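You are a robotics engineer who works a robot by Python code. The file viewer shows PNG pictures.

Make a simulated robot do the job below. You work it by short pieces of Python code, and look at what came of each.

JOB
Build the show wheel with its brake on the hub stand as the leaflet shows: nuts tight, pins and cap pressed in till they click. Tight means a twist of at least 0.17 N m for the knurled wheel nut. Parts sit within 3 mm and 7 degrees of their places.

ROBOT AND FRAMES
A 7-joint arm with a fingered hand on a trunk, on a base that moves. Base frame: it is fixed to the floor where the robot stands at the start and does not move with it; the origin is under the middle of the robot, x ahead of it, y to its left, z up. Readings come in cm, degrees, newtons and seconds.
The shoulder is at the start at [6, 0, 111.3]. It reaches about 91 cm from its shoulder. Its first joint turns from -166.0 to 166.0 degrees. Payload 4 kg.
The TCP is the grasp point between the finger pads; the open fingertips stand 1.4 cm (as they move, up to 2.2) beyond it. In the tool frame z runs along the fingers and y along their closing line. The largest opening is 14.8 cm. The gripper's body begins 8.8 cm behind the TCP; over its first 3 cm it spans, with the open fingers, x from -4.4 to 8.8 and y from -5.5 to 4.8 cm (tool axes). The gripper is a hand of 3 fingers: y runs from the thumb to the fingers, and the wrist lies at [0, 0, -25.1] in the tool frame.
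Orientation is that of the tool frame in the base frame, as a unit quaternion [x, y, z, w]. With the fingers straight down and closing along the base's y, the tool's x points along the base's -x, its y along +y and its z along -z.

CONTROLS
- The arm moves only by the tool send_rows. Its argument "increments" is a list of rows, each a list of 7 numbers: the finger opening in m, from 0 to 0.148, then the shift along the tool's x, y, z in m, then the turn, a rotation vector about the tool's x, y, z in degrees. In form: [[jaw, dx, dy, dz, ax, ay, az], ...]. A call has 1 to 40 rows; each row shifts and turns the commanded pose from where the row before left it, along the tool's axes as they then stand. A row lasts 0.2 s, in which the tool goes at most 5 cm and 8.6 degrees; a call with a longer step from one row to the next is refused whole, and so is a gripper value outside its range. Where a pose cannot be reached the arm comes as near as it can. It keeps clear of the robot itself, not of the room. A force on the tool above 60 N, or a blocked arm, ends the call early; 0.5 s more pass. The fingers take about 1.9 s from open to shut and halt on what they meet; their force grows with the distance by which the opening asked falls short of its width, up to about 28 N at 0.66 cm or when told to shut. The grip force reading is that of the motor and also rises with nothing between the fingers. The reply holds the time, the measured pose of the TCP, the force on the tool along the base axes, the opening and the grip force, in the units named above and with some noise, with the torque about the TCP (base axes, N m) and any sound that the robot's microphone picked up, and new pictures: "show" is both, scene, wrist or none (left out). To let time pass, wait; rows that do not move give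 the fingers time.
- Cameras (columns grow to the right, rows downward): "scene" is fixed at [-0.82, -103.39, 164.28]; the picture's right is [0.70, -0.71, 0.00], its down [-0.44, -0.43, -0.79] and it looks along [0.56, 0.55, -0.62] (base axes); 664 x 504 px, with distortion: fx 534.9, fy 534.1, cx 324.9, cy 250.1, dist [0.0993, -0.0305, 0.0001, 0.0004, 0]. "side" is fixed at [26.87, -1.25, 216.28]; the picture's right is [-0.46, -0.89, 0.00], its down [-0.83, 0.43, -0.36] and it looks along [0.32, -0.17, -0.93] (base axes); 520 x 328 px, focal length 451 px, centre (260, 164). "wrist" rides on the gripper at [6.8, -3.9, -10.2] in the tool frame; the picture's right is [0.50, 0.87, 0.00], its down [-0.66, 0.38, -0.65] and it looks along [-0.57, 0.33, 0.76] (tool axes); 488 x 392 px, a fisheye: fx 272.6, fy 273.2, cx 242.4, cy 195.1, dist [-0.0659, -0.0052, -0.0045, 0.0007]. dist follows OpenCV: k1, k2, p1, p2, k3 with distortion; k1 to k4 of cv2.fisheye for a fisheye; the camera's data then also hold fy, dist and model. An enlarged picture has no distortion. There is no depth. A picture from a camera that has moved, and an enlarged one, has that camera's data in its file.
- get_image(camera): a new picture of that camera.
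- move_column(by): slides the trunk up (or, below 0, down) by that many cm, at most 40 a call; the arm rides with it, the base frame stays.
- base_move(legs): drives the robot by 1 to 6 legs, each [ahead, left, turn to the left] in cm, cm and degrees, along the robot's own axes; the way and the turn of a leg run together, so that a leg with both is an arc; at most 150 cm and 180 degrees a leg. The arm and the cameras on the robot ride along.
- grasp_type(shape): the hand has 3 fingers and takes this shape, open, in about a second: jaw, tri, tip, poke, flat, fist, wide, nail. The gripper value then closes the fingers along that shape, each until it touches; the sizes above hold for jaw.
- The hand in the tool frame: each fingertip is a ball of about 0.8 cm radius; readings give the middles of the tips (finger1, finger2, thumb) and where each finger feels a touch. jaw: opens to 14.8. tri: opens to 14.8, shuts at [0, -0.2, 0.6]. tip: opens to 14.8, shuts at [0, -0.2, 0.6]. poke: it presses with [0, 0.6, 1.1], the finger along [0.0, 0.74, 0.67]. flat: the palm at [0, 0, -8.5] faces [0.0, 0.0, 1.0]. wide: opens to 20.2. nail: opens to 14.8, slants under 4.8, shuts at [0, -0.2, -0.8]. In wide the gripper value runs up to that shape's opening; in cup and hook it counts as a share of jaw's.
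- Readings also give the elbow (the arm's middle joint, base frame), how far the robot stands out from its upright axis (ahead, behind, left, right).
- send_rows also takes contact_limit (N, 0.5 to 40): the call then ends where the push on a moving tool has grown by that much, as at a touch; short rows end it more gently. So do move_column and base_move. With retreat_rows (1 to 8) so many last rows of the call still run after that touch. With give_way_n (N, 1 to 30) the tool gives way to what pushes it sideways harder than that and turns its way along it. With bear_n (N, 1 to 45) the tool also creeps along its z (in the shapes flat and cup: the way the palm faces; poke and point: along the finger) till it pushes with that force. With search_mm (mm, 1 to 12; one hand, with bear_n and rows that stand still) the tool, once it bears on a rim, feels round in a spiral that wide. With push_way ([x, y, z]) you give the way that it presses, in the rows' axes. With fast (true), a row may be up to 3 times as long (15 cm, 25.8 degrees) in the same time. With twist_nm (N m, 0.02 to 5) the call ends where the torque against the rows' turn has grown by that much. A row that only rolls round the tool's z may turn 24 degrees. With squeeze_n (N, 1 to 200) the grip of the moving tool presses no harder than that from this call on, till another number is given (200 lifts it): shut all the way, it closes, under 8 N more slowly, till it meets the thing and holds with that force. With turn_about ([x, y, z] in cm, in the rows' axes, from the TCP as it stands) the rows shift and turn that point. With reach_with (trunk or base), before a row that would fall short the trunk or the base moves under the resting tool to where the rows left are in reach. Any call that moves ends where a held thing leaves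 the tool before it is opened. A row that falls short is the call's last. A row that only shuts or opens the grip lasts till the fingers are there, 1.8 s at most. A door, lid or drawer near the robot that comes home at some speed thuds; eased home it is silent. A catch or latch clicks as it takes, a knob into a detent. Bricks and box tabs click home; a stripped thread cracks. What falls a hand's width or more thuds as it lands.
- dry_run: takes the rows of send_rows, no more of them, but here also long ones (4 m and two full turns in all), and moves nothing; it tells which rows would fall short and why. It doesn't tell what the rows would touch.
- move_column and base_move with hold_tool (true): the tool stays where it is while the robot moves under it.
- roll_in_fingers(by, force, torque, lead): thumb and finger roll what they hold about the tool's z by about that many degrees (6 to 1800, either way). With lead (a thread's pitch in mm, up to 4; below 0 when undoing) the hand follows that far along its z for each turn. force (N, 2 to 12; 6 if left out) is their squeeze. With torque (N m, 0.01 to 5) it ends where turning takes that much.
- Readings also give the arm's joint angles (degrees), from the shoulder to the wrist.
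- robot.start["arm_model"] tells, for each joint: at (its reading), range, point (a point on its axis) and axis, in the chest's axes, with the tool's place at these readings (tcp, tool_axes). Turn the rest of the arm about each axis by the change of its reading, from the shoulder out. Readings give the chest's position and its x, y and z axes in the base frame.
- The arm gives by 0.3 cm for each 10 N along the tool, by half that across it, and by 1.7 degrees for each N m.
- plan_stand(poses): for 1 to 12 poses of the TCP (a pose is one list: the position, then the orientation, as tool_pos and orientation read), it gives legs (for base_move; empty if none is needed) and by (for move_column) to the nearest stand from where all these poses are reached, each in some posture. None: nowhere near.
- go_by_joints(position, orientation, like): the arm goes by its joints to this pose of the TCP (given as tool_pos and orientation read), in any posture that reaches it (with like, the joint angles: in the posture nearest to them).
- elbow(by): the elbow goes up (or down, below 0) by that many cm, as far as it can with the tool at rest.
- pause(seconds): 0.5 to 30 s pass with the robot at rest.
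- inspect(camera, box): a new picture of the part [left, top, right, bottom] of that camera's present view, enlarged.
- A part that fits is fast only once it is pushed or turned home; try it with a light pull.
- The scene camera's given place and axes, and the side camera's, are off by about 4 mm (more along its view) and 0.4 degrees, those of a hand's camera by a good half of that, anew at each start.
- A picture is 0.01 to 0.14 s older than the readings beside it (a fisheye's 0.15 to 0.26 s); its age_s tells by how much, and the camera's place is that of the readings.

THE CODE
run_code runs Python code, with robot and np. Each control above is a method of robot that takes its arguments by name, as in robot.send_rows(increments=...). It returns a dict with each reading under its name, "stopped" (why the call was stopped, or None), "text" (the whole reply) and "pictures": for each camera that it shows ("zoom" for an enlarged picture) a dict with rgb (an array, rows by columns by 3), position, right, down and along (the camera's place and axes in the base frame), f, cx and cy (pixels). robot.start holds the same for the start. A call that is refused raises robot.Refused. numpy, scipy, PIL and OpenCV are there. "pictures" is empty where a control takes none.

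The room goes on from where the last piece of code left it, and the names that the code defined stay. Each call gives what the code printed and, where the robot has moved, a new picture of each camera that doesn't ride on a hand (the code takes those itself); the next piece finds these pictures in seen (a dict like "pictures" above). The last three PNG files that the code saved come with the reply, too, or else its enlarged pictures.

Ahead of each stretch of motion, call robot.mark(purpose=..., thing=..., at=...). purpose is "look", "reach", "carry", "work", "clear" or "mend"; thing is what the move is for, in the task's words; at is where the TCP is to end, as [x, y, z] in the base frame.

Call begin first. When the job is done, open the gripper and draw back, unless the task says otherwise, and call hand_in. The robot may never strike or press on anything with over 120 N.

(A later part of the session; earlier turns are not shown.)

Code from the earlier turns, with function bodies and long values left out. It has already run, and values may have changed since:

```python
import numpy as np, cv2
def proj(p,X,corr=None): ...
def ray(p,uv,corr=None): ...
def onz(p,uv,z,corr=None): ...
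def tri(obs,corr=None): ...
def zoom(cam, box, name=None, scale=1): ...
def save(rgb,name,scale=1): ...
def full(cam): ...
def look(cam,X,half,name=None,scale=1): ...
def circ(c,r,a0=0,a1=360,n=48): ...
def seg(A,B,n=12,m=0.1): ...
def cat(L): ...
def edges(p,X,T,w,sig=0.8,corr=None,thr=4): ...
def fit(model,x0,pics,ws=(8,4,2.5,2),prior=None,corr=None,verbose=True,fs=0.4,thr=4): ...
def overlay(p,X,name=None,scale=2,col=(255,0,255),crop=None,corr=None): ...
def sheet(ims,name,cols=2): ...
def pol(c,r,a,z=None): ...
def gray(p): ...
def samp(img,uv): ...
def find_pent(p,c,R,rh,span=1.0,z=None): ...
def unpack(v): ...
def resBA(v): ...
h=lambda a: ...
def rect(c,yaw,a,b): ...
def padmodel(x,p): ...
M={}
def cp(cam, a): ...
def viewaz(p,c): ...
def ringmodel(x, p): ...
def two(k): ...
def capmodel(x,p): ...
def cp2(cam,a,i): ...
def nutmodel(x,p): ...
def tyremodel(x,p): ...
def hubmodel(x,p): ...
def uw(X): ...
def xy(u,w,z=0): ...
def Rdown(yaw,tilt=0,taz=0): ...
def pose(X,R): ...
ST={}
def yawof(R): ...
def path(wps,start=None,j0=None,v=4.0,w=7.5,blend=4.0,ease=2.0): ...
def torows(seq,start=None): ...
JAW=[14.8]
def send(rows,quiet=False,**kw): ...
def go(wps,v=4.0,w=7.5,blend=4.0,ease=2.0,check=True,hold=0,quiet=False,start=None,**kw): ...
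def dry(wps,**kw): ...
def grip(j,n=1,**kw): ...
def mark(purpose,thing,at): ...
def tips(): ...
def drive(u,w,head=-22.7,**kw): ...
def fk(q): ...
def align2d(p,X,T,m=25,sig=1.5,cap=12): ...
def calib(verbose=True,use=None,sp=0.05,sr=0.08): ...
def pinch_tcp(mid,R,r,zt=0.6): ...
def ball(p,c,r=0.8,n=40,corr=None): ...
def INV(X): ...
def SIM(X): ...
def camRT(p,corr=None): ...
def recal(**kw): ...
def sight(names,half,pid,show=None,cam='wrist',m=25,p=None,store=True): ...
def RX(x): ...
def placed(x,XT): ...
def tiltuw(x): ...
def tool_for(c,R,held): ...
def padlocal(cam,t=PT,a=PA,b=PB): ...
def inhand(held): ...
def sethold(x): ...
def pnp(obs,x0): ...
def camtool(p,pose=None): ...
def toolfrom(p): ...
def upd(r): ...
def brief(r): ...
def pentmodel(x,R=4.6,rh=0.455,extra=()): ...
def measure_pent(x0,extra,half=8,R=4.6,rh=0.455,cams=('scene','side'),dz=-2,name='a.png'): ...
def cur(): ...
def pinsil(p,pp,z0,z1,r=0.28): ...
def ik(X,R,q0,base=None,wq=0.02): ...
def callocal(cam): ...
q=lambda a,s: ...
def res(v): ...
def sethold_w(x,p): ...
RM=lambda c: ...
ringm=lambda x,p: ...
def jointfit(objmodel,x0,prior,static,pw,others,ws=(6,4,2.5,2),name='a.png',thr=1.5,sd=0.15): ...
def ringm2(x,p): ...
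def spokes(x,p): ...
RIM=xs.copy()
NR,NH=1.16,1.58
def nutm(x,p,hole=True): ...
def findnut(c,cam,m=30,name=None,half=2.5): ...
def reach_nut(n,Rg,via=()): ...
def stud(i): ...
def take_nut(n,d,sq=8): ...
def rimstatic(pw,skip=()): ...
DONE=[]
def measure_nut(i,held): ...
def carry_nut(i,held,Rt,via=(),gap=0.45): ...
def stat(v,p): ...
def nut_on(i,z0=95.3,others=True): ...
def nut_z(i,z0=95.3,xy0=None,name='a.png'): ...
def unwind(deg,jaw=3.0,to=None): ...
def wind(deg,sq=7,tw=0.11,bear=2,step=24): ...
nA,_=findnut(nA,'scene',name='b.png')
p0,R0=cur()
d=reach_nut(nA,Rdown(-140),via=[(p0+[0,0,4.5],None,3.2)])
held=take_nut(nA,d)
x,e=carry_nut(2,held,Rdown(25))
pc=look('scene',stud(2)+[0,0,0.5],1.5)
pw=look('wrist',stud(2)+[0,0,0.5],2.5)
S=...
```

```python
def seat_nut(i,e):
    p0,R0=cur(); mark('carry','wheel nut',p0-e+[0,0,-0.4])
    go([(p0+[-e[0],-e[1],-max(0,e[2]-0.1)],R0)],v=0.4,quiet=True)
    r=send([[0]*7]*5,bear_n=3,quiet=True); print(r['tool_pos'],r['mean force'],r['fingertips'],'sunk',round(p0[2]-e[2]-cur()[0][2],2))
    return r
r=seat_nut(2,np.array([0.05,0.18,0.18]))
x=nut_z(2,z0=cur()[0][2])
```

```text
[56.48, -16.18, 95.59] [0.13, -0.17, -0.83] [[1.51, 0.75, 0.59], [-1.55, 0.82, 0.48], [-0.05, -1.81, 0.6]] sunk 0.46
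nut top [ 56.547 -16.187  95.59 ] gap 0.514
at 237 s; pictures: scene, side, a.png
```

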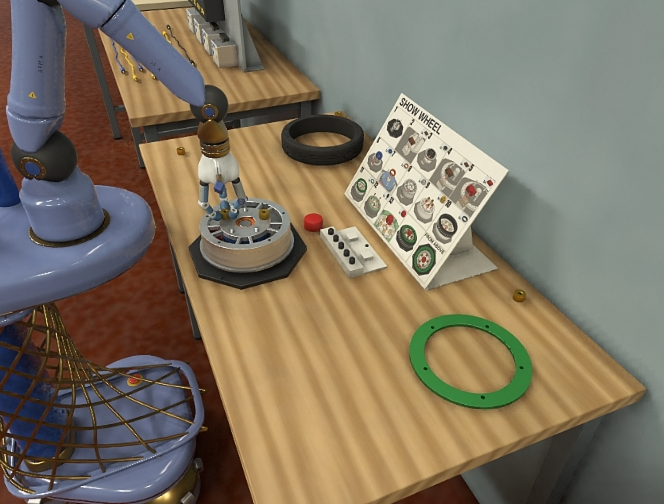

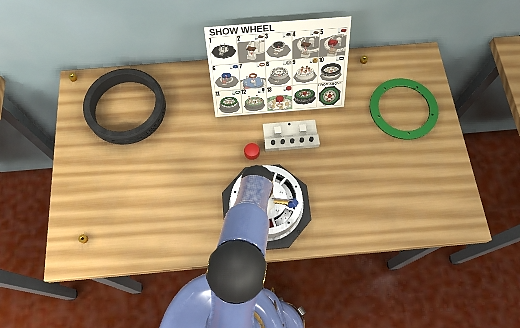

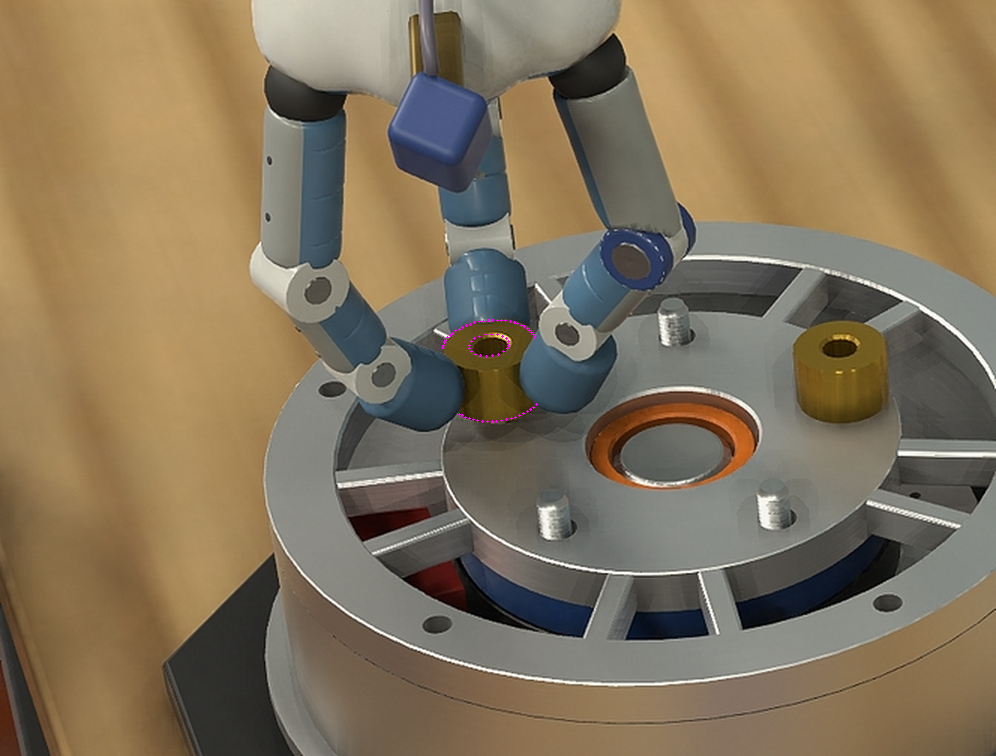

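```python
def tighten(target=0.225):
    r=send([[0]*7],squeeze_n=16,quiet=True); t0=r['wrist_torque'][2]; print('firm grip, twist',t0)
    if t0<target:
        y0=yawof(cur()[1])
        r=send([[0,0,0,0,0,0,2.5]]*14,twist_nm=max(0.025,target-0.02-t0),squeeze_n=16,quiet=True)
        print('tight: turned',round(y0-yawof(cur()[1]),1),'T',r['wrist_torque'],'F',r['wrist_force'],r['touch'],r['stopped'])
    if 'sound' in r['text']: print(r['text'])
    return r
def screw(i,first=312,deg=312,nmax=7):
    mark('work','wheel nut',np.r_[stud(i)[:2],95.1]); last=None
    for k in range(nmax):
        r=wind(first if k==0 else deg)
        if 'sound' in r['text']: print(r['text'])
        if r['stopped']: return r
        z=cur()[0][2]
        r=unwind(deg,to=np.r_[stud(i)[:2],95.55 if k<2 else 95.4])
        x=nut_z(i,z0=95.5-0.1*k if last is None else last-0.1)
        if last is not None and x[2]>last-0.03: print('no progress'); return r
        last=x[2]
    return r
r=screw(2)
```

```text
t 240.6 pos [56.3, -16.14, 95.61] F [0.6, 0.0, 0.6] T [0.02, 0.0, 0.0] j7 146.6 turned 312 None
nut top [ 56.548 -16.188  95.513] gap 0.437
t 249.0 pos [56.5, -16.14, 95.13] F [-1.5, 2.0, 0.8] T [0.01, 0.01, -0.01] j7 145.9 turned 312 None
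nut top [ 56.57  -16.187  95.405] gap 0.329
t 257.5 pos [56.68, -16.24, 95.36] F [1.8, 1.9, 1.0] T [0.02, 0.0, 0.04] j7 146.3 turned 312 None
nut top [ 56.575 -16.187  95.299] gap 0.223
t 266.0 pos [56.51, -16.36, 95.13] F [2.1, 0.8, 1.7] T [0.01, 0.0, -0.02] j7 145.4 turned 312 None
nut top [ 56.57  -16.187  95.192] gap 0.116
t 274.9 pos [56.33, -16.23, 95.11] F [-1.8, -0.9, 1.7] T [-0.01, -0.02, 0.16] j7 145.9 turned 312 stopped in row 13: the torque grew by the amount asked; the commanded pose is now the measured one
at 275 s; pictures: scene, side, a.png
```

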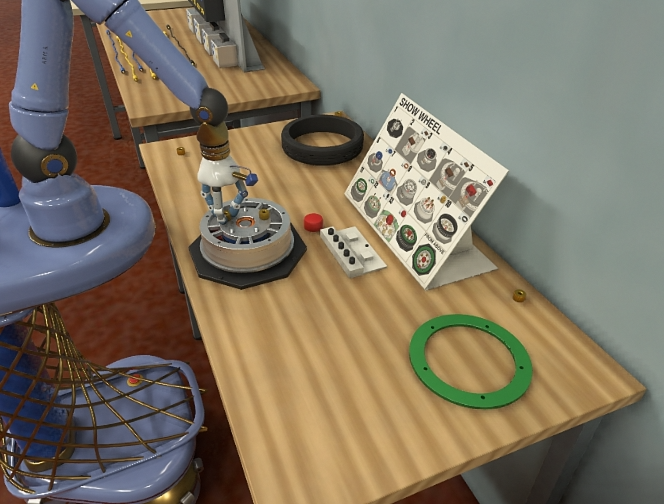

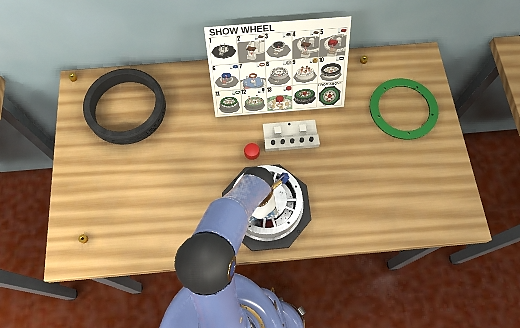

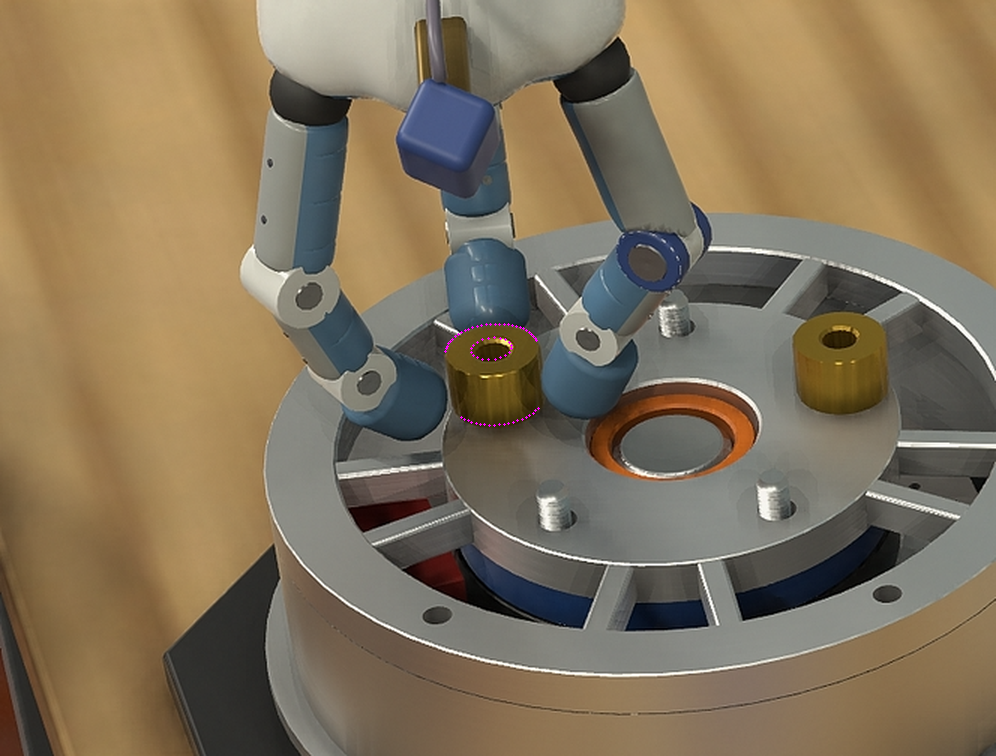

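```python
r=tighten()
nC=SIM(M['nutC'][:3]); nC[2]=86.72
c1,_=findnut(nC,'scene',name='b.png'); c2,_=findnut(nC,'side',name='a.png'); print(nC,c1,c2,uw(c2))
print(ST['joint angles'],yawof(cur()[1]))
```

```text
firm grip, twist 0.16
tight: turned 7.2 T [-0.02, -0.01, 0.17] F [-1.7, -0.4, -0.1] [[0.92, 0.49, 0.54], [-0.96, 0.48, 0.43], [0.09, -1.33, 0.59]] stopped in row 4: the torque grew by the amount asked; the commanded pose is now the measured one
[75.175 31.744] [('scene', 70, 70, 0.27)]
[75.133 31.705] [('side', 70, 70, 0.51)]
[75.147 31.699 86.72 ] [75.175 31.744 86.72 ] [75.133 31.705 86.72 ] [57.078 58.244]
[-18.9, 14.0, -37.4, 131.2, 13.9, 38.0, 152.4] 66.21409734496862
at 277 s; pictures: scene, side, b.png, a.png
```

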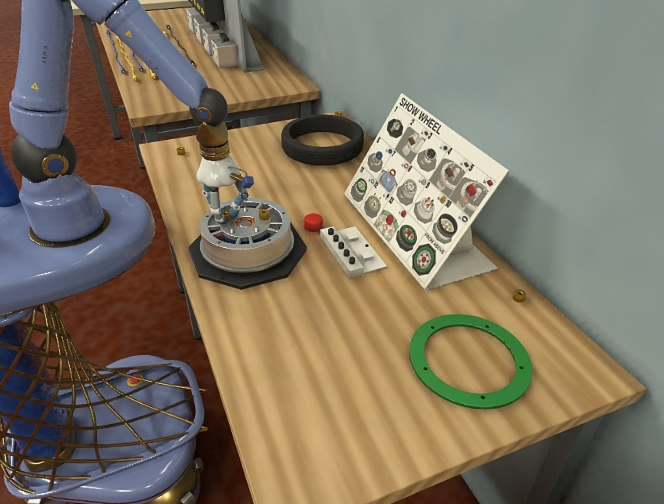

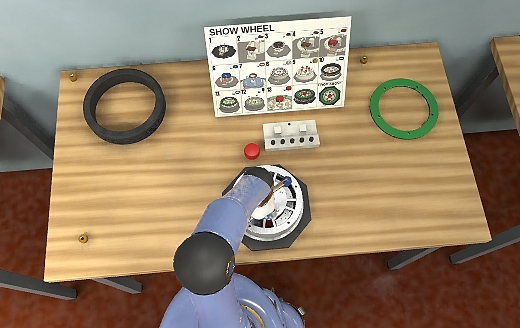

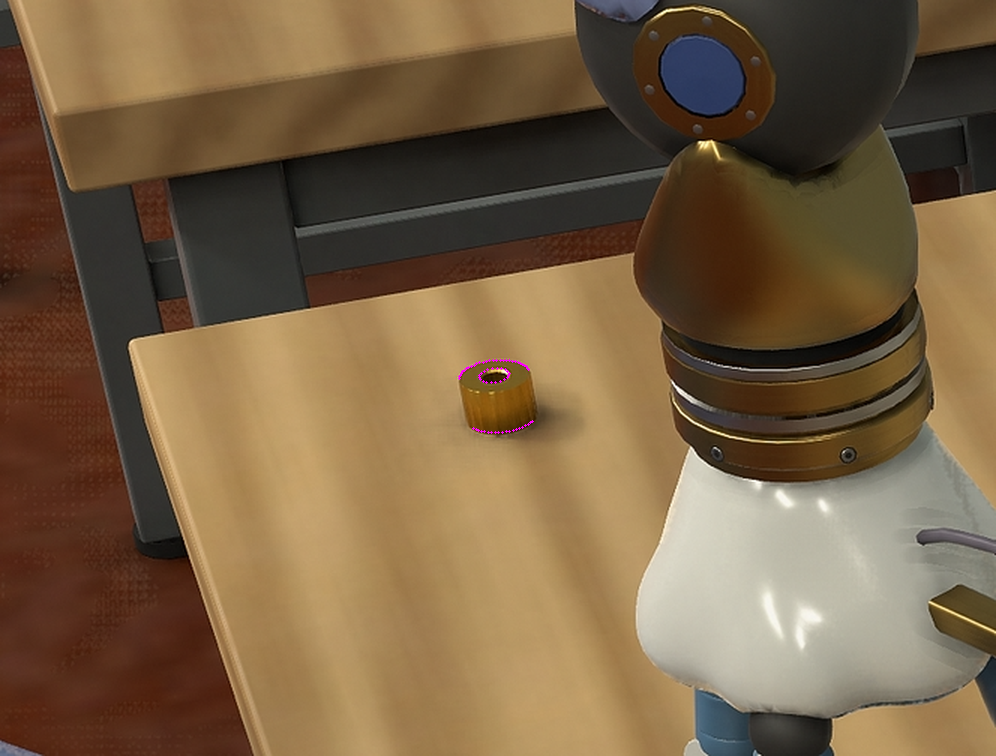

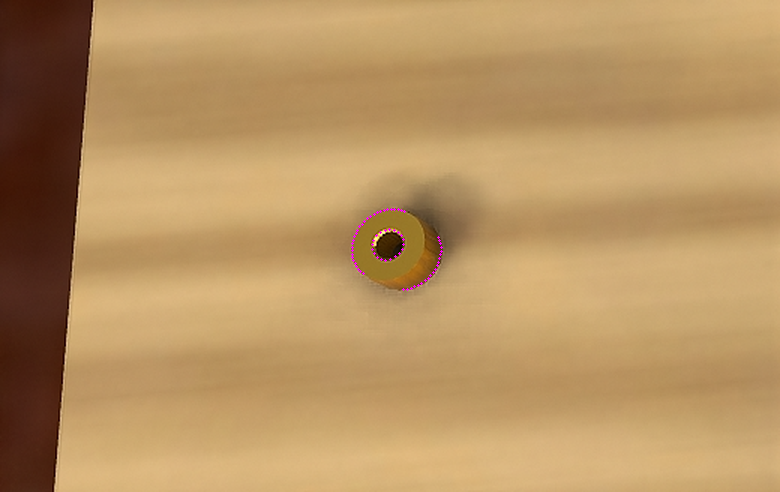

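```python
y0=yawof(cur()[1])
r=send([[0,0,0,0,0,0,2.5]]*10+[[0]*7]*2,twist_nm=0.08,squeeze_n=16)
print(y0-yawof(cur()[1]))
```

```text
stopped: stopped in row 4: the torque grew by the amount asked; the commanded pose is now the measured one; t: 278.1; tool_pos: [56.23, -16.08, 95.06]; wrist_force: [-1.8, 1.0, 0.7]; wrist_torque: [0.0, -0.02, 0.22]; gripper_width: 1.89; finger_force: 15.6; fingertips: [[1.41, 0.68, 0.54], [-1.1, 0.82, 0.56], [0.01, -1.7, 0.63]]; touch: [[0.89, 0.35, 0.48], [-0.99, 0.49, 0.56], [0.11, -1.38, 0.58]]; joint angles: [-20.4, 14.0, -38.9, 131.5, 14.4, 37.7, 159.0]; joints allow a turn about the tool's z of: [60.0, -360.0]; stopped in row 4: the torque grew by the amount asked; the commanded pose is now the measured one; TCP: [56.25, -16.07, 95.04]; yaw: 59.31; z_axis: [0.0094, -0.0076, -0.9999]
6.909085866197358
at 278 s; pictures: scene, side
```

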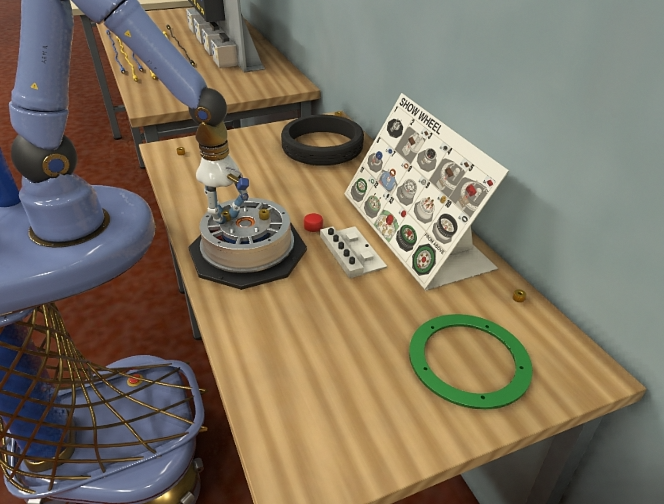

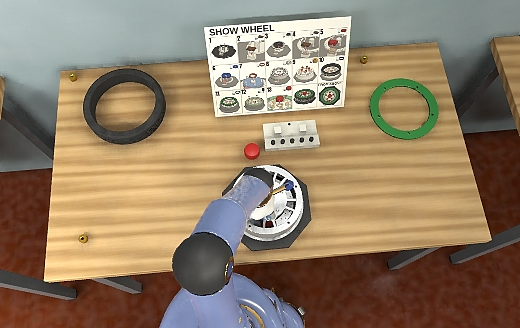

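```python
g=robot.get_image(camera='side'); print([k for k in g]); print(g['text'][:300])
r=robot.pause(seconds=0.5); upd(r); print(r['wrist_torque'],r['t']); print(r['text'][:400])
```

```text
['stopped', 'text', 'taken', 'pictures']
taken
[-0.01, 0.0, 0.24] 278.7
t: 278.7
tool_pos: [56.23, -16.07, 95.06]
orientation: [-0.495, 0.869, -0.004, 0.003]
wrist_force: [-2.3, -0.1, 0.9]
mean force: [-1.77, 0.67, 0.21]
wrist_torque: [-0.01, 0.0, 0.24]
gripper_width: 1.87
finger_force: 16.3
shape: tip
fingertips: [[1.41, 0.68, 0.54], [-1.1, 0.82, 0.56], [0.01, -1.7, 0.63]]
touch: [[0.97, 0.42, 0.53], [-0.94, 0.51, 0.57], [0.15, -1.48, 0.57]]
joint angles: [-20.3, 14.
at 279 s; pictures: scene, side
```

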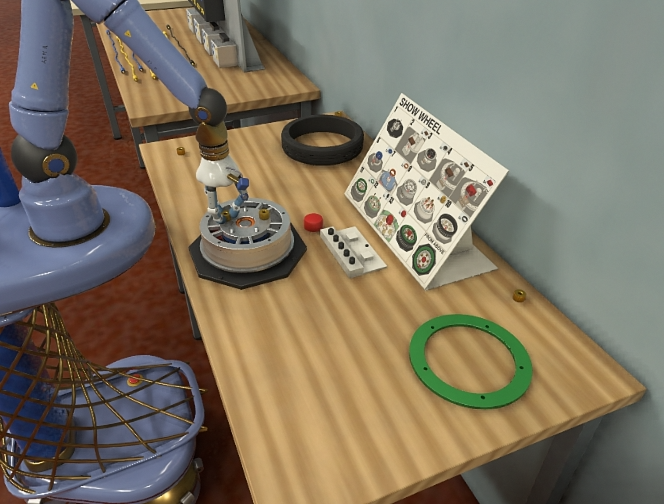

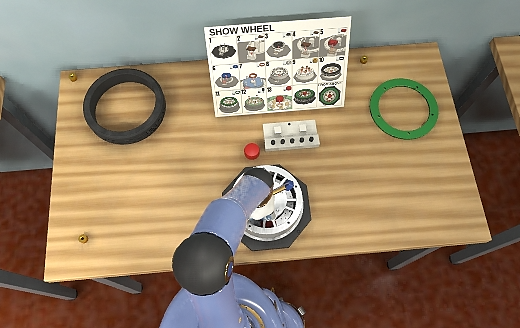

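```python
DONE.append(2)
nC=(c1+c2)/2
p0,R0=cur()
mark('clear','wheel nut',p0+[0,0,4])
r=grip(3.2,1,quiet=True)
d=reach_nut(nC,Rdown(-145),via=[(p0+[0,0,4.0],None,3.2)])
print(ST['joint angles'])
```

```text
t: 285.9; tool_pos: [75.33, 31.64, 88.96]; wrist_force: [0.8, -0.3, 0.3]; mean force: [0.15, -0.37, -0.34]; wrist_torque: [0.01, -0.01, 0.04]; gripper_width: 3.82; finger_force: 0.0; fingertips: [[2.28, 1.37, 0.67], [-2.32, 1.38, 0.57], [-0.01, -2.63, 0.58]]; joint angles: [-50.3, 44.2, 5.5, 87.9, -5.1, 48.0, 90.3]; joints allow a turn about the tool's z of: [120.0, -300.0]; TCP: [75.37, 31.67, 88.97]; yaw: -145.25; z_axis: [0.0021, 0.001, -1.0]
[75.096 31.608] [('wrist', 59, 70, 0.52)]
nut - TCP [-0.31 -0.09 -2.26] model [-0.21  0.06 -2.25]
[-50.3, 44.2, 5.5, 87.9, -5.1, 48.0, 90.3]
at 286 s; pictures: scene, side, a.png
```

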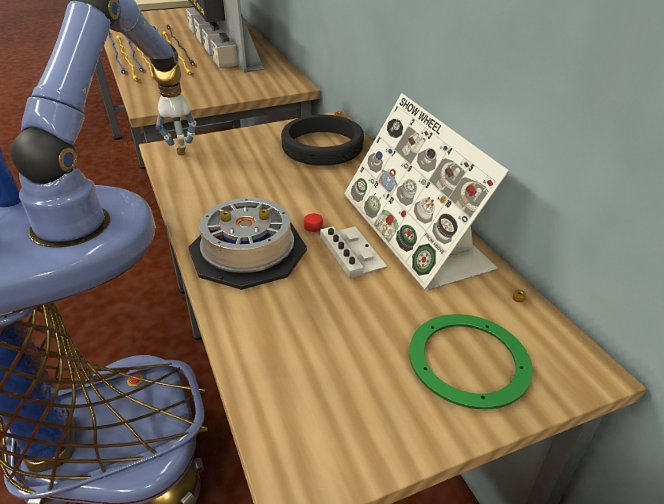

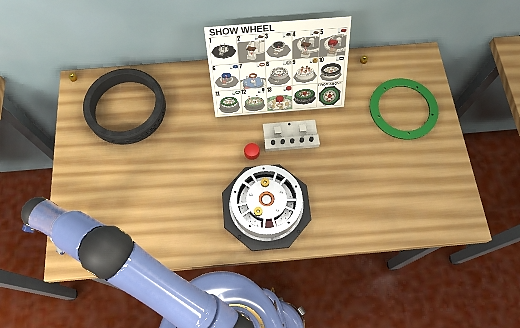

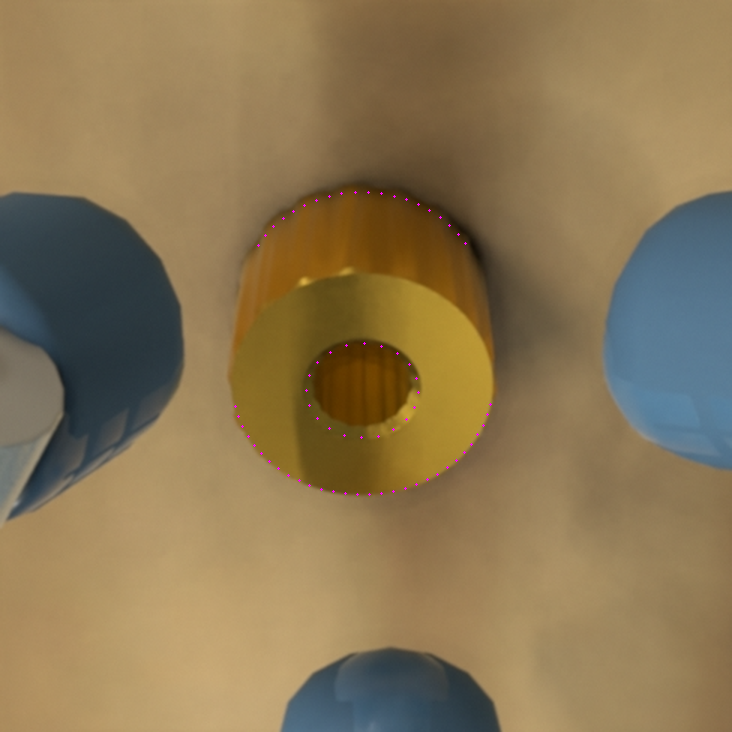

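```python
held=take_nut(nC,d*[0.85,0.6,1])
held=(np.array([0,0,-0.03]),held[1])
x,e=carry_nut(4,held,Rdown(16))
print(ST['joint angles'],cur()[0]-stud(4))
```

```text
t: 288.6; tool_pos: [74.99, 31.79, 86.75]; wrist_force: [0.4, 0.1, 0.0]; mean force: [-0.05, 0.18, 0.23]; wrist_torque: [0.02, 0.0, 0.01]; gripper_width: 1.8; finger_force: 7.5; fingertips: [[1.53, 0.98, 0.58], [-1.45, 0.92, 0.65], [0.02, -1.57, 0.53]]; touch: [[0.98, 0.71, 0.58], [-1.02, 0.5, 0.64], [-0.11, -1.13, 0.59]]; joint angles: [-50.8, 46.3, 5.2, 88.6, -5.3, 45.2, 90.7]; joints allow a turn about the tool's z of: [120.0, -300.0]; TCP: [75.02, 31.79, 86.76]; yaw: -145.24; z_axis: [0.0022, 0.0011, -1.0]
[75.08  31.841 86.903 -1.036  0.418] [('wrist', 58, 70, 0.25)]
held [ 0.044 -0.023 -0.132]
t: 294.9; tool_pos: [58.64, -24.78, 96.54]; wrist_force: [0.0, -0.2, -1.2]; mean force: [0.16, -0.36, -0.72]; wrist_torque: [-0.02, -0.01, -0.04]; gripper_width: 1.95; finger_force: 7.7; fingertips: [[1.53, 0.9, 0.45], [-1.45, 0.92, 0.65], [0.06, -1.56, 0.58]]; touch: [[0.92, 0.85, 0.61], [-1.06, 0.6, 0.63], [-0.16, -1.04, 0.53]]; joint angles: [34.8, 20.6, 13.8, 114.2, -6.6, 46.2, -146.2]; joints allow a turn about the tool's z of: [360.0, -70.0]; TCP: [58.64, -24.8, 96.56]; yaw: 16.2; z_axis: [-0.0034, 0.0041, -1.0]
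[ 58.812 -24.69   96.663   0.801   2.567  -0.077  -0.032   0.06 ] [('wrist', 217, 252, 0.56), ('scene', 67, 70, 0.56)]
bottom - stud [0.169 0.054 0.566]
[34.8, 20.6, 13.8, 114.2, -6.6, 46.2, -146.2] [ 0.071 -0.079  2.038]
at 295 s; pictures: scene, side, a.png
```

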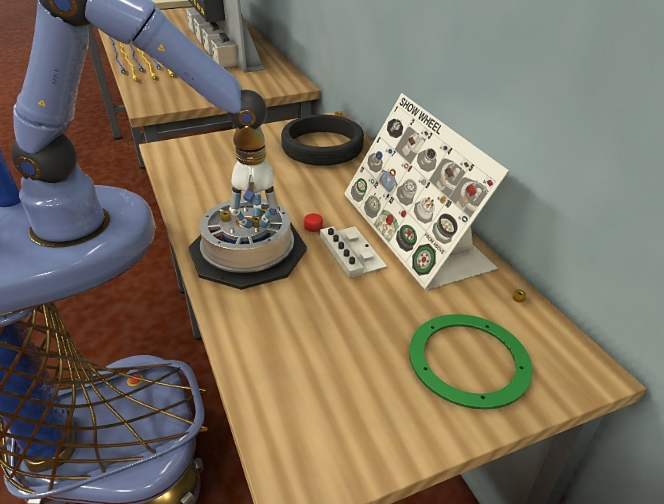

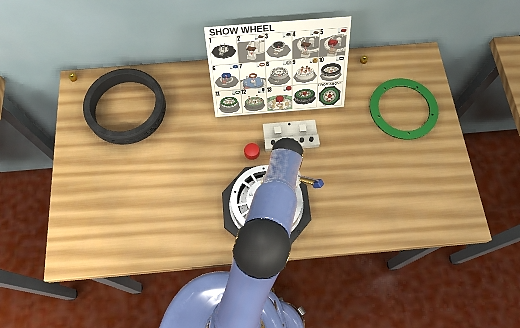

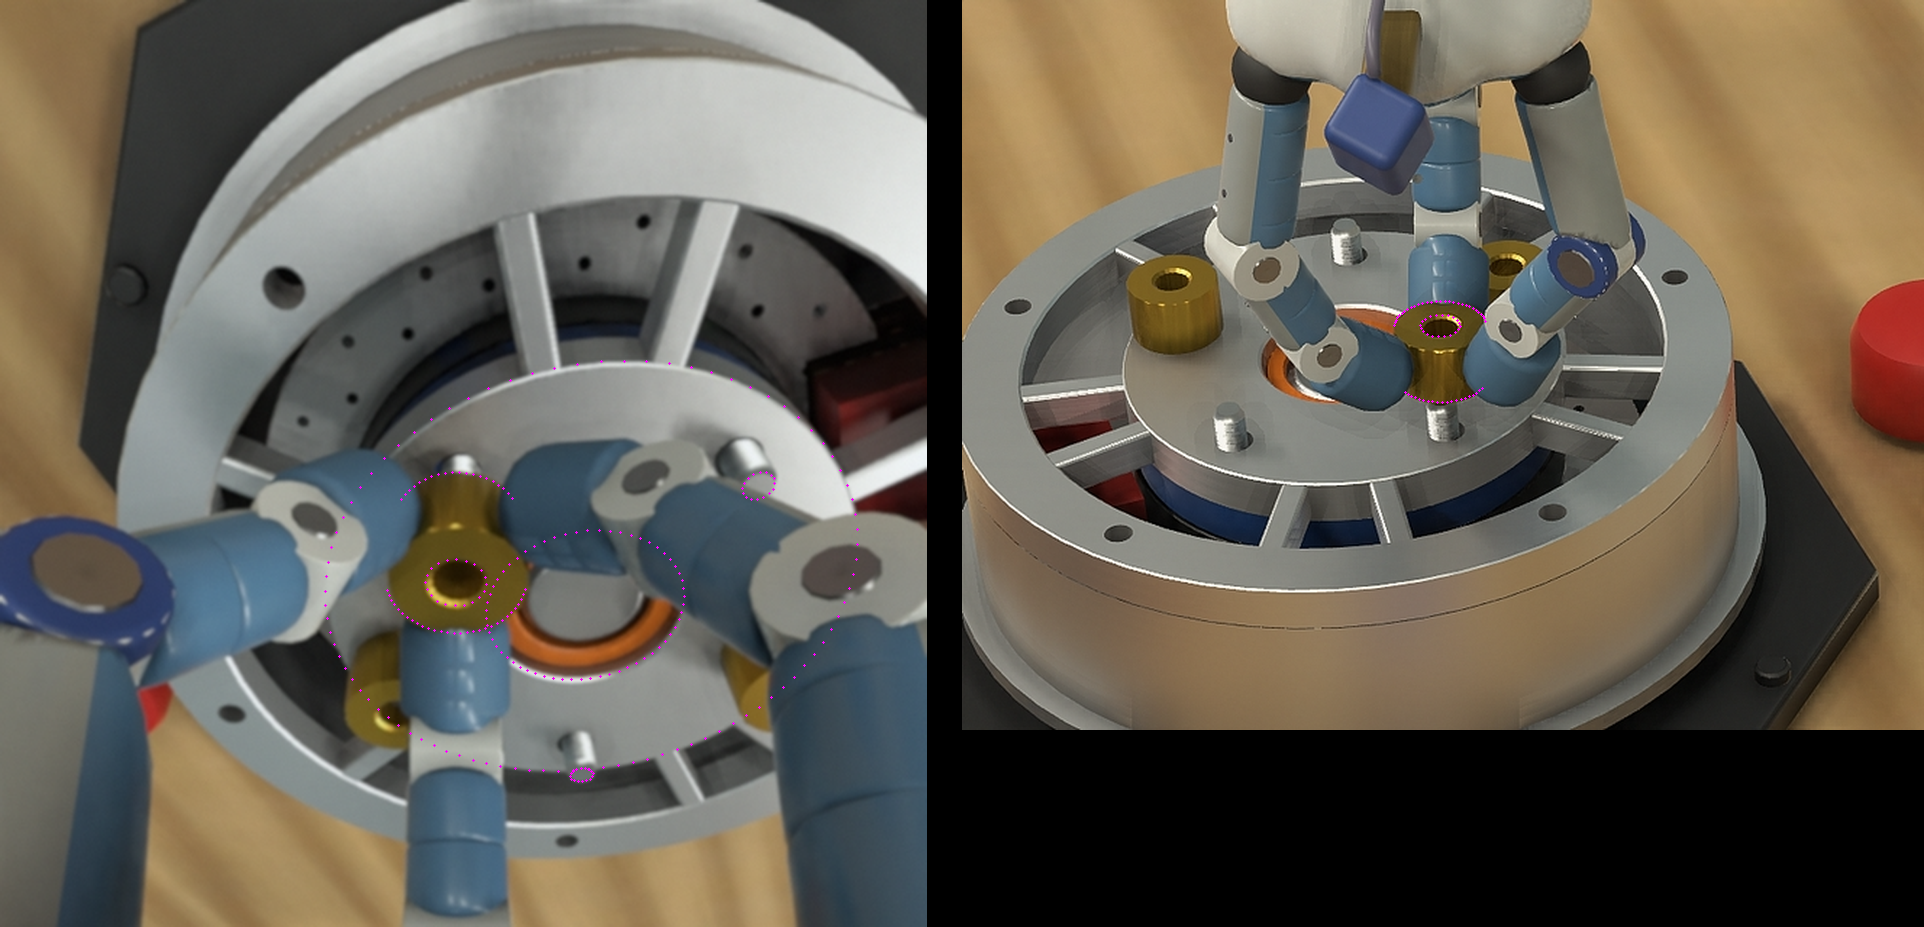

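```python
r=seat_nut(4,np.array([0.12,0.0,0.52]))
x=nut_z(4,z0=cur()[0][2])
if x[2]-NH-RIM[2]<0.7: r=screw(4)
```

```text
[58.56, -24.92, 95.44] [-0.21, -0.39, -0.63] [[1.53, 0.9, 0.45], [-1.45, 0.92, 0.65], [0.06, -1.51, 0.55]] sunk 0.5
nut top [ 58.573 -24.722  95.625] gap 0.549
t 300.3 pos [58.49, -24.84, 95.4] F [0.0, 3.3, 0.4] T [0.06, -0.02, 0.0] j7 132.2 turned 312 None
nut top [ 58.592 -24.722  95.521] gap 0.445
t 308.6 pos [58.48, -24.71, 95.12] F [-0.7, 0.5, 0.9] T [-0.01, -0.03, -0.02] j7 133.8 turned 312 None
nut top [ 58.575 -24.723  95.424] gap 0.348
t 317.1 pos [58.49, -24.58, 95.38] F [0.4, 1.1, 0.5] T [-0.03, -0.02, 0.07] j7 135.3 turned 312 None
nut top [ 58.596 -24.722  95.305] gap 0.229
t 325.6 pos [58.55, -24.72, 95.13] F [3.4, 2.4, 1.2] T [-0.01, -0.01, 0.05] j7 135.6 turned 312 None
nut top [ 58.599 -24.722  95.195] gap 0.119
t 334.2 pos [58.35, -24.81, 95.04] F [1.9, -1.4, 1.6] T [0.02, -0.02, 0.11] j7 135.5 turned 312 None
nut top [ 58.6   -24.722  95.112] gap 0.036
t 343.2 pos [58.47, -24.92, 94.97] F [0.1, -1.1, 1.0] T [0.04, -0.01, 0.12] j7 135.8 turned 312 stopped in row 13: the torque grew by the amount asked; the commanded pose is now the measured one
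at 343 s; pictures: scene, side, a.png
```

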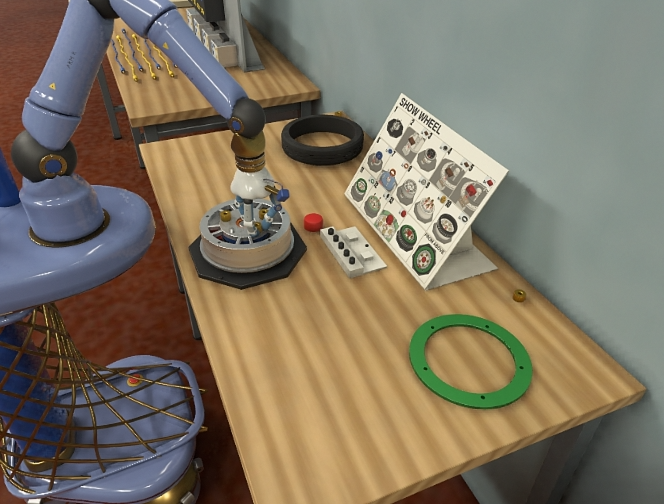

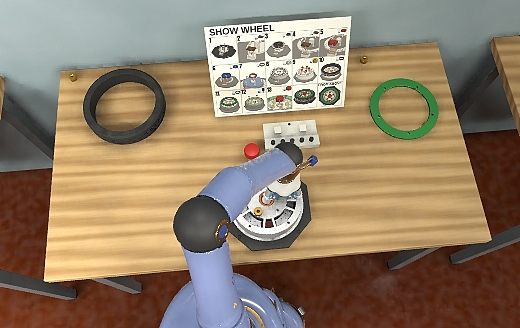

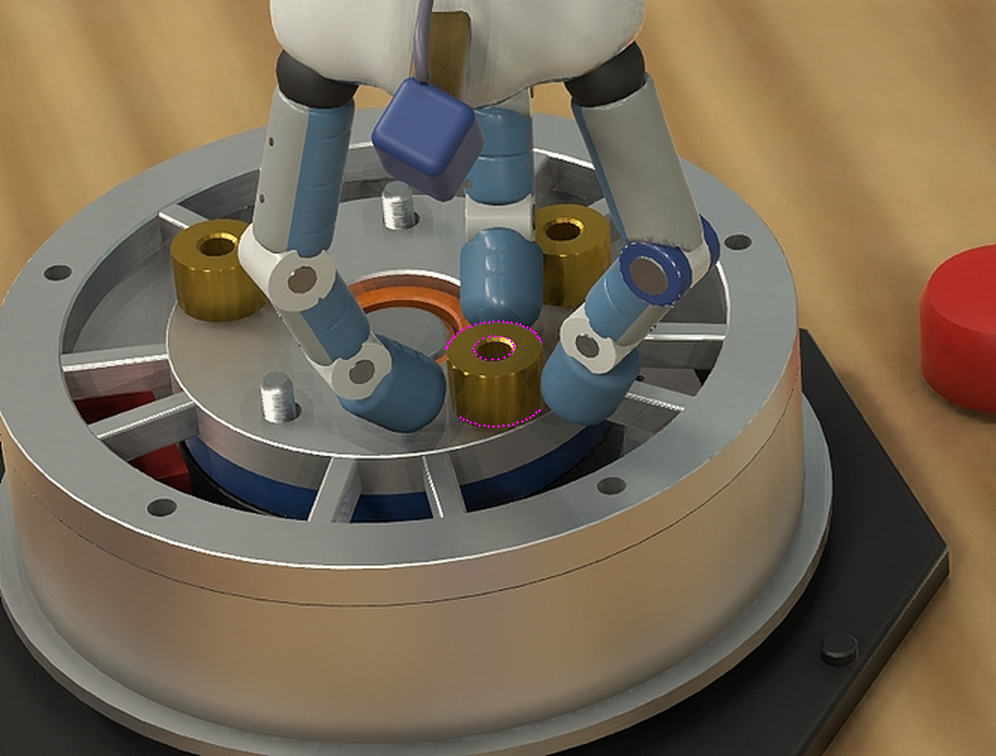

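```python
def tighten(target=0.25,t0=None):
    r=send([[0]*7],squeeze_n=17,quiet=True); t1=r['wrist_torque'][2]; print('firm grip, twist',t1)
    y0=yawof(cur()[1])
    r=send([[0,0,0,0,0,0,2.5]]*14,twist_nm=max(0.03,target-t1),squeeze_n=17,quiet=True)
    print('tight: turned',round(y0-yawof(cur()[1]),1),'T',r['wrist_torque'],'F',r['wrist_force'],r['touch'],r['stopped'])
    if 'sound' in r['text'] or 'crack' in r['text']: print(r['text'])
    return r
r=tighten()
print(r['text'])
```

```text
firm grip, twist 0.13
tight: turned 34.9 T [0.1, 0.04, 0.08] F [4.5, 11.1, 4.4] [[0.51, 1.05, 0.41], [-0.64, 0.14, 0.15], [0.18, -1.3, 0.47]] None
t: 347.8
tool_pos: [58.65, -24.33, 95.1]
orientation: [-0.25, 0.968, -0.001, 0.0]
wrist_force: [4.5, 11.1, 4.4]
wrist_torque: [0.1, 0.04, 0.08]
gripper_width: 1.95
finger_force: 17.2
shape: tip
fingertips: [[0.73, 1.41, 0.37], [-1.06, 0.32, 0.23], [-0.01, -1.6, 0.5]]
touch: [[0.51, 1.05, 0.41], [-0.64, 0.14, 0.15], [0.18, -1.3, 0.47]]
joint angles: [-22.3, 32.7, -55.9, 115.8, 35.6, 50.3, 164.8]
elbow: [50.34, 1.41, 138.57]
joints allow a turn about the tool's z of: [30.0, -360.0]
trunk travel left (down, up): [-54.8, 4.2]
robot x, y, heading: [24.71, 6.59, -23.0]
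stands out: [48.7, 32.5, 31.7, 31.6]
chest position: [24.84, 6.56, 111.34]
chest axes: [[0.9224, -0.3862, 0.0002], [0.3862, 0.9224, -0.0011], [0.0002, 0.0011, 1.0]]
at 348 s; pictures: scene, side
```

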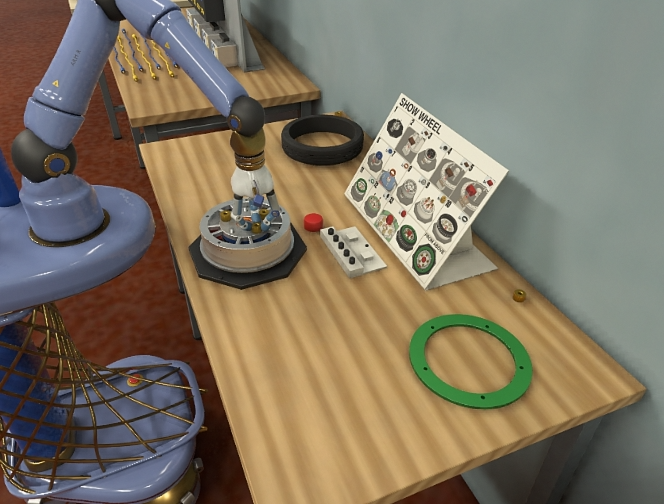

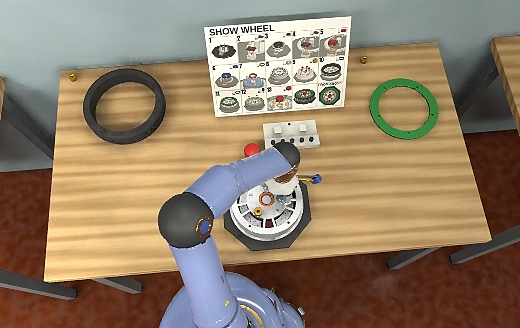

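```python
pc=look('scene',stud(4),1.6); pw=look('wrist',stud(4),3.5)
sheet([overlay(pc,nutm([*stud(4)[:2],95.09],pc)[0],scale=1.45),overlay(pw,nutm([*stud(4)[:2],95.09],pw)[0],scale=1.9)],'a.png',2)
print(stud(4),cur()[0],yawof(cur()[1]))
```

```text
[ 58.572 -24.721  94.518] [ 58.774 -24.283  95.132] 28.984287864626324
at 348 s; pictures: a.png
```

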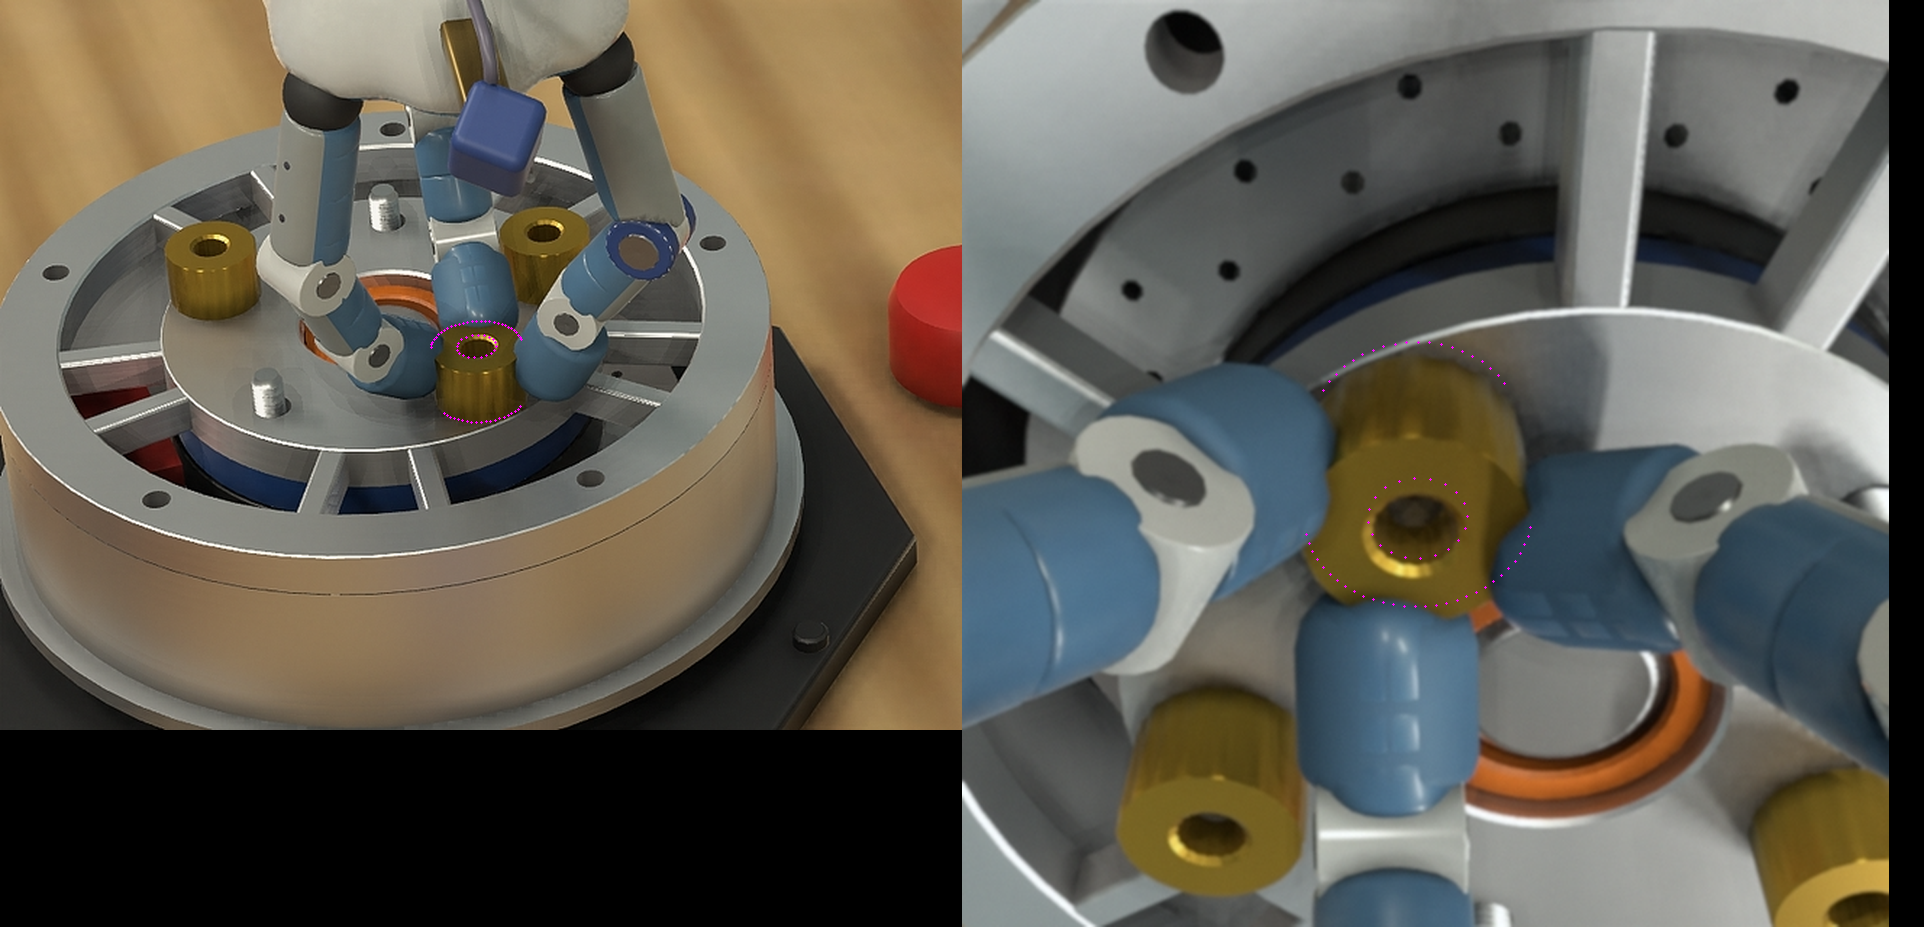

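```python
mark('mend','wheel nut',np.r_[stud(4)[:2],95.0])
r=unwind(60,jaw=3.2,to=np.r_[stud(4)[:2]+[0.02,0],95.0]); print(r['tool_pos'],r['wrist_force'],r['fingertips'])
mark('work','wheel nut',np.r_[stud(4)[:2],95.0])
r=send([[0]*7],squeeze_n=18,quiet=True); JAW[0]=0; print(r['tool_pos'],r['wrist_force'],r['wrist_torque'],r['fingertips'],r['touch'],r['finger_force'])
y0=yawof(cur()[1])
r=send([[0,0,0,0,0,0,3]]*16,twist_nm=0.24,squeeze_n=18); print(y0-yawof(cur()[1]))
```

```text
[58.34, -25.23, 94.86] [1.1, 0.9, 0.8] [[2.03, 1.19, 0.55], [-2.06, 1.13, 0.5], [-0.07, -2.4, 0.63]]
[58.36, -25.26, 94.9] [0.9, 0.4, 0.3] [0.0, -0.05, 0.02] [[1.36, 0.77, 0.61], [-1.77, 1.13, 0.56], [0.02, -1.68, 0.57]] [None, None, [-0.3, -1.37, 0.64]] 0.1
t: 356.2; tool_pos: [57.9, -25.19, 94.68]; wrist_force: [-10.8, -2.8, 0.8]; wrist_torque: [0.04, 0.17, 0.03]; gripper_width: 1.69; finger_force: 17.5; fingertips: [[0.77, -0.22, 0.39], [-1.01, 1.63, 0.45], [0.01, -1.13, 0.29]]; touch: [[0.4, 0.02, 1.34], [-1.02, 1.17, 1.18], [-0.27, -0.9, 0.27]]; joint angles: [-18.9, 31.8, -53.0, 115.7, 33.6, 49.0, 153.5]; joints allow a turn about the tool's z of: [40.0, -360.0]; TCP: [57.98, -25.19, 94.72]; yaw: 40.68; z_axis: [-0.0004, -0.0018, -1.0]
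48.01499208072843
at 356 s; pictures: scene, side
```

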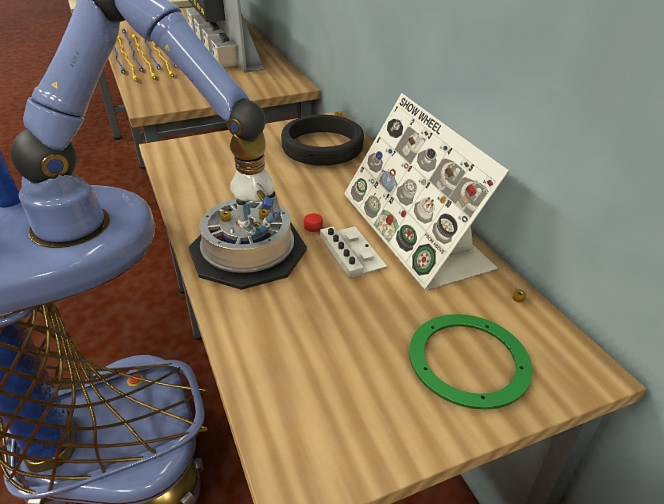

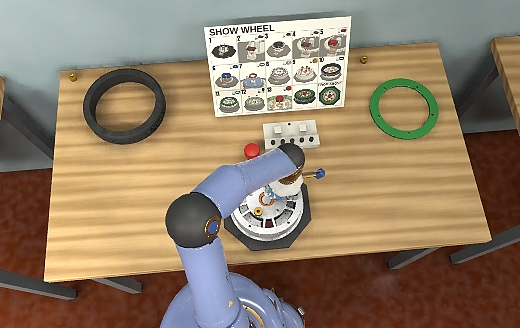

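```python
mark('mend','wheel nut',np.r_[stud(4)[:2],95.05])
r=send([[0.034,0,0,0,0,0,0],[0.034,0,0,0,0,0,0]],quiet=True); JAW[0]=3.4; print(r['tool_pos'],cur()[0],r['wrist_force'],r['fingertips'])
p0,R0=cur(); tg=np.r_[stud(4)[:2]+[0.02,0],95.05]
r=go([(tg,Rdown(yawof(R0)+48),3.4)],v=0.5,w=8,hold=2,quiet=True); print(r['tool_pos'],cur()[0],r['wrist_force'],r['fingertips'],r['joint angles'])
pw=look('wrist',stud(4),3); x=fit(nutm,[*stud(4)[:2],95.09,0,0],[pw],ws=(14,6,3,2),prior=[.3,.3,.01,.1,.1]); overlay(pw,nutm(x,pw)[0],'a.png',1.5)
print('nut - TCP',x[:3]-toolfrom(pw)[0])
```

```text
[57.82, -25.25, 94.91] [ 57.857 -25.246  94.849] [-0.6, 0.9, 4.4] [[2.21, 1.32, 0.56], [-2.2, 1.32, 0.5], [-0.01, -2.51, 0.6]]
[59.05, -24.85, 95.06] [ 59.116 -24.759  95.029] [-0.3, 0.7, 0.0] [[2.21, 1.32, 0.56], [-2.2, 1.32, 0.5], [-0.01, -2.51, 0.6]] [-11.9, 27.0, -41.8, 115.4, 25.1, 45.9, 114.0]
[ 58.716 -24.789  95.28    0.013  -0.102] [('wrist', 65, 70, 0.48)]
nut - TCP [-0.466 -0.121  0.282]
at 361 s; pictures: scene, side, a.png
```

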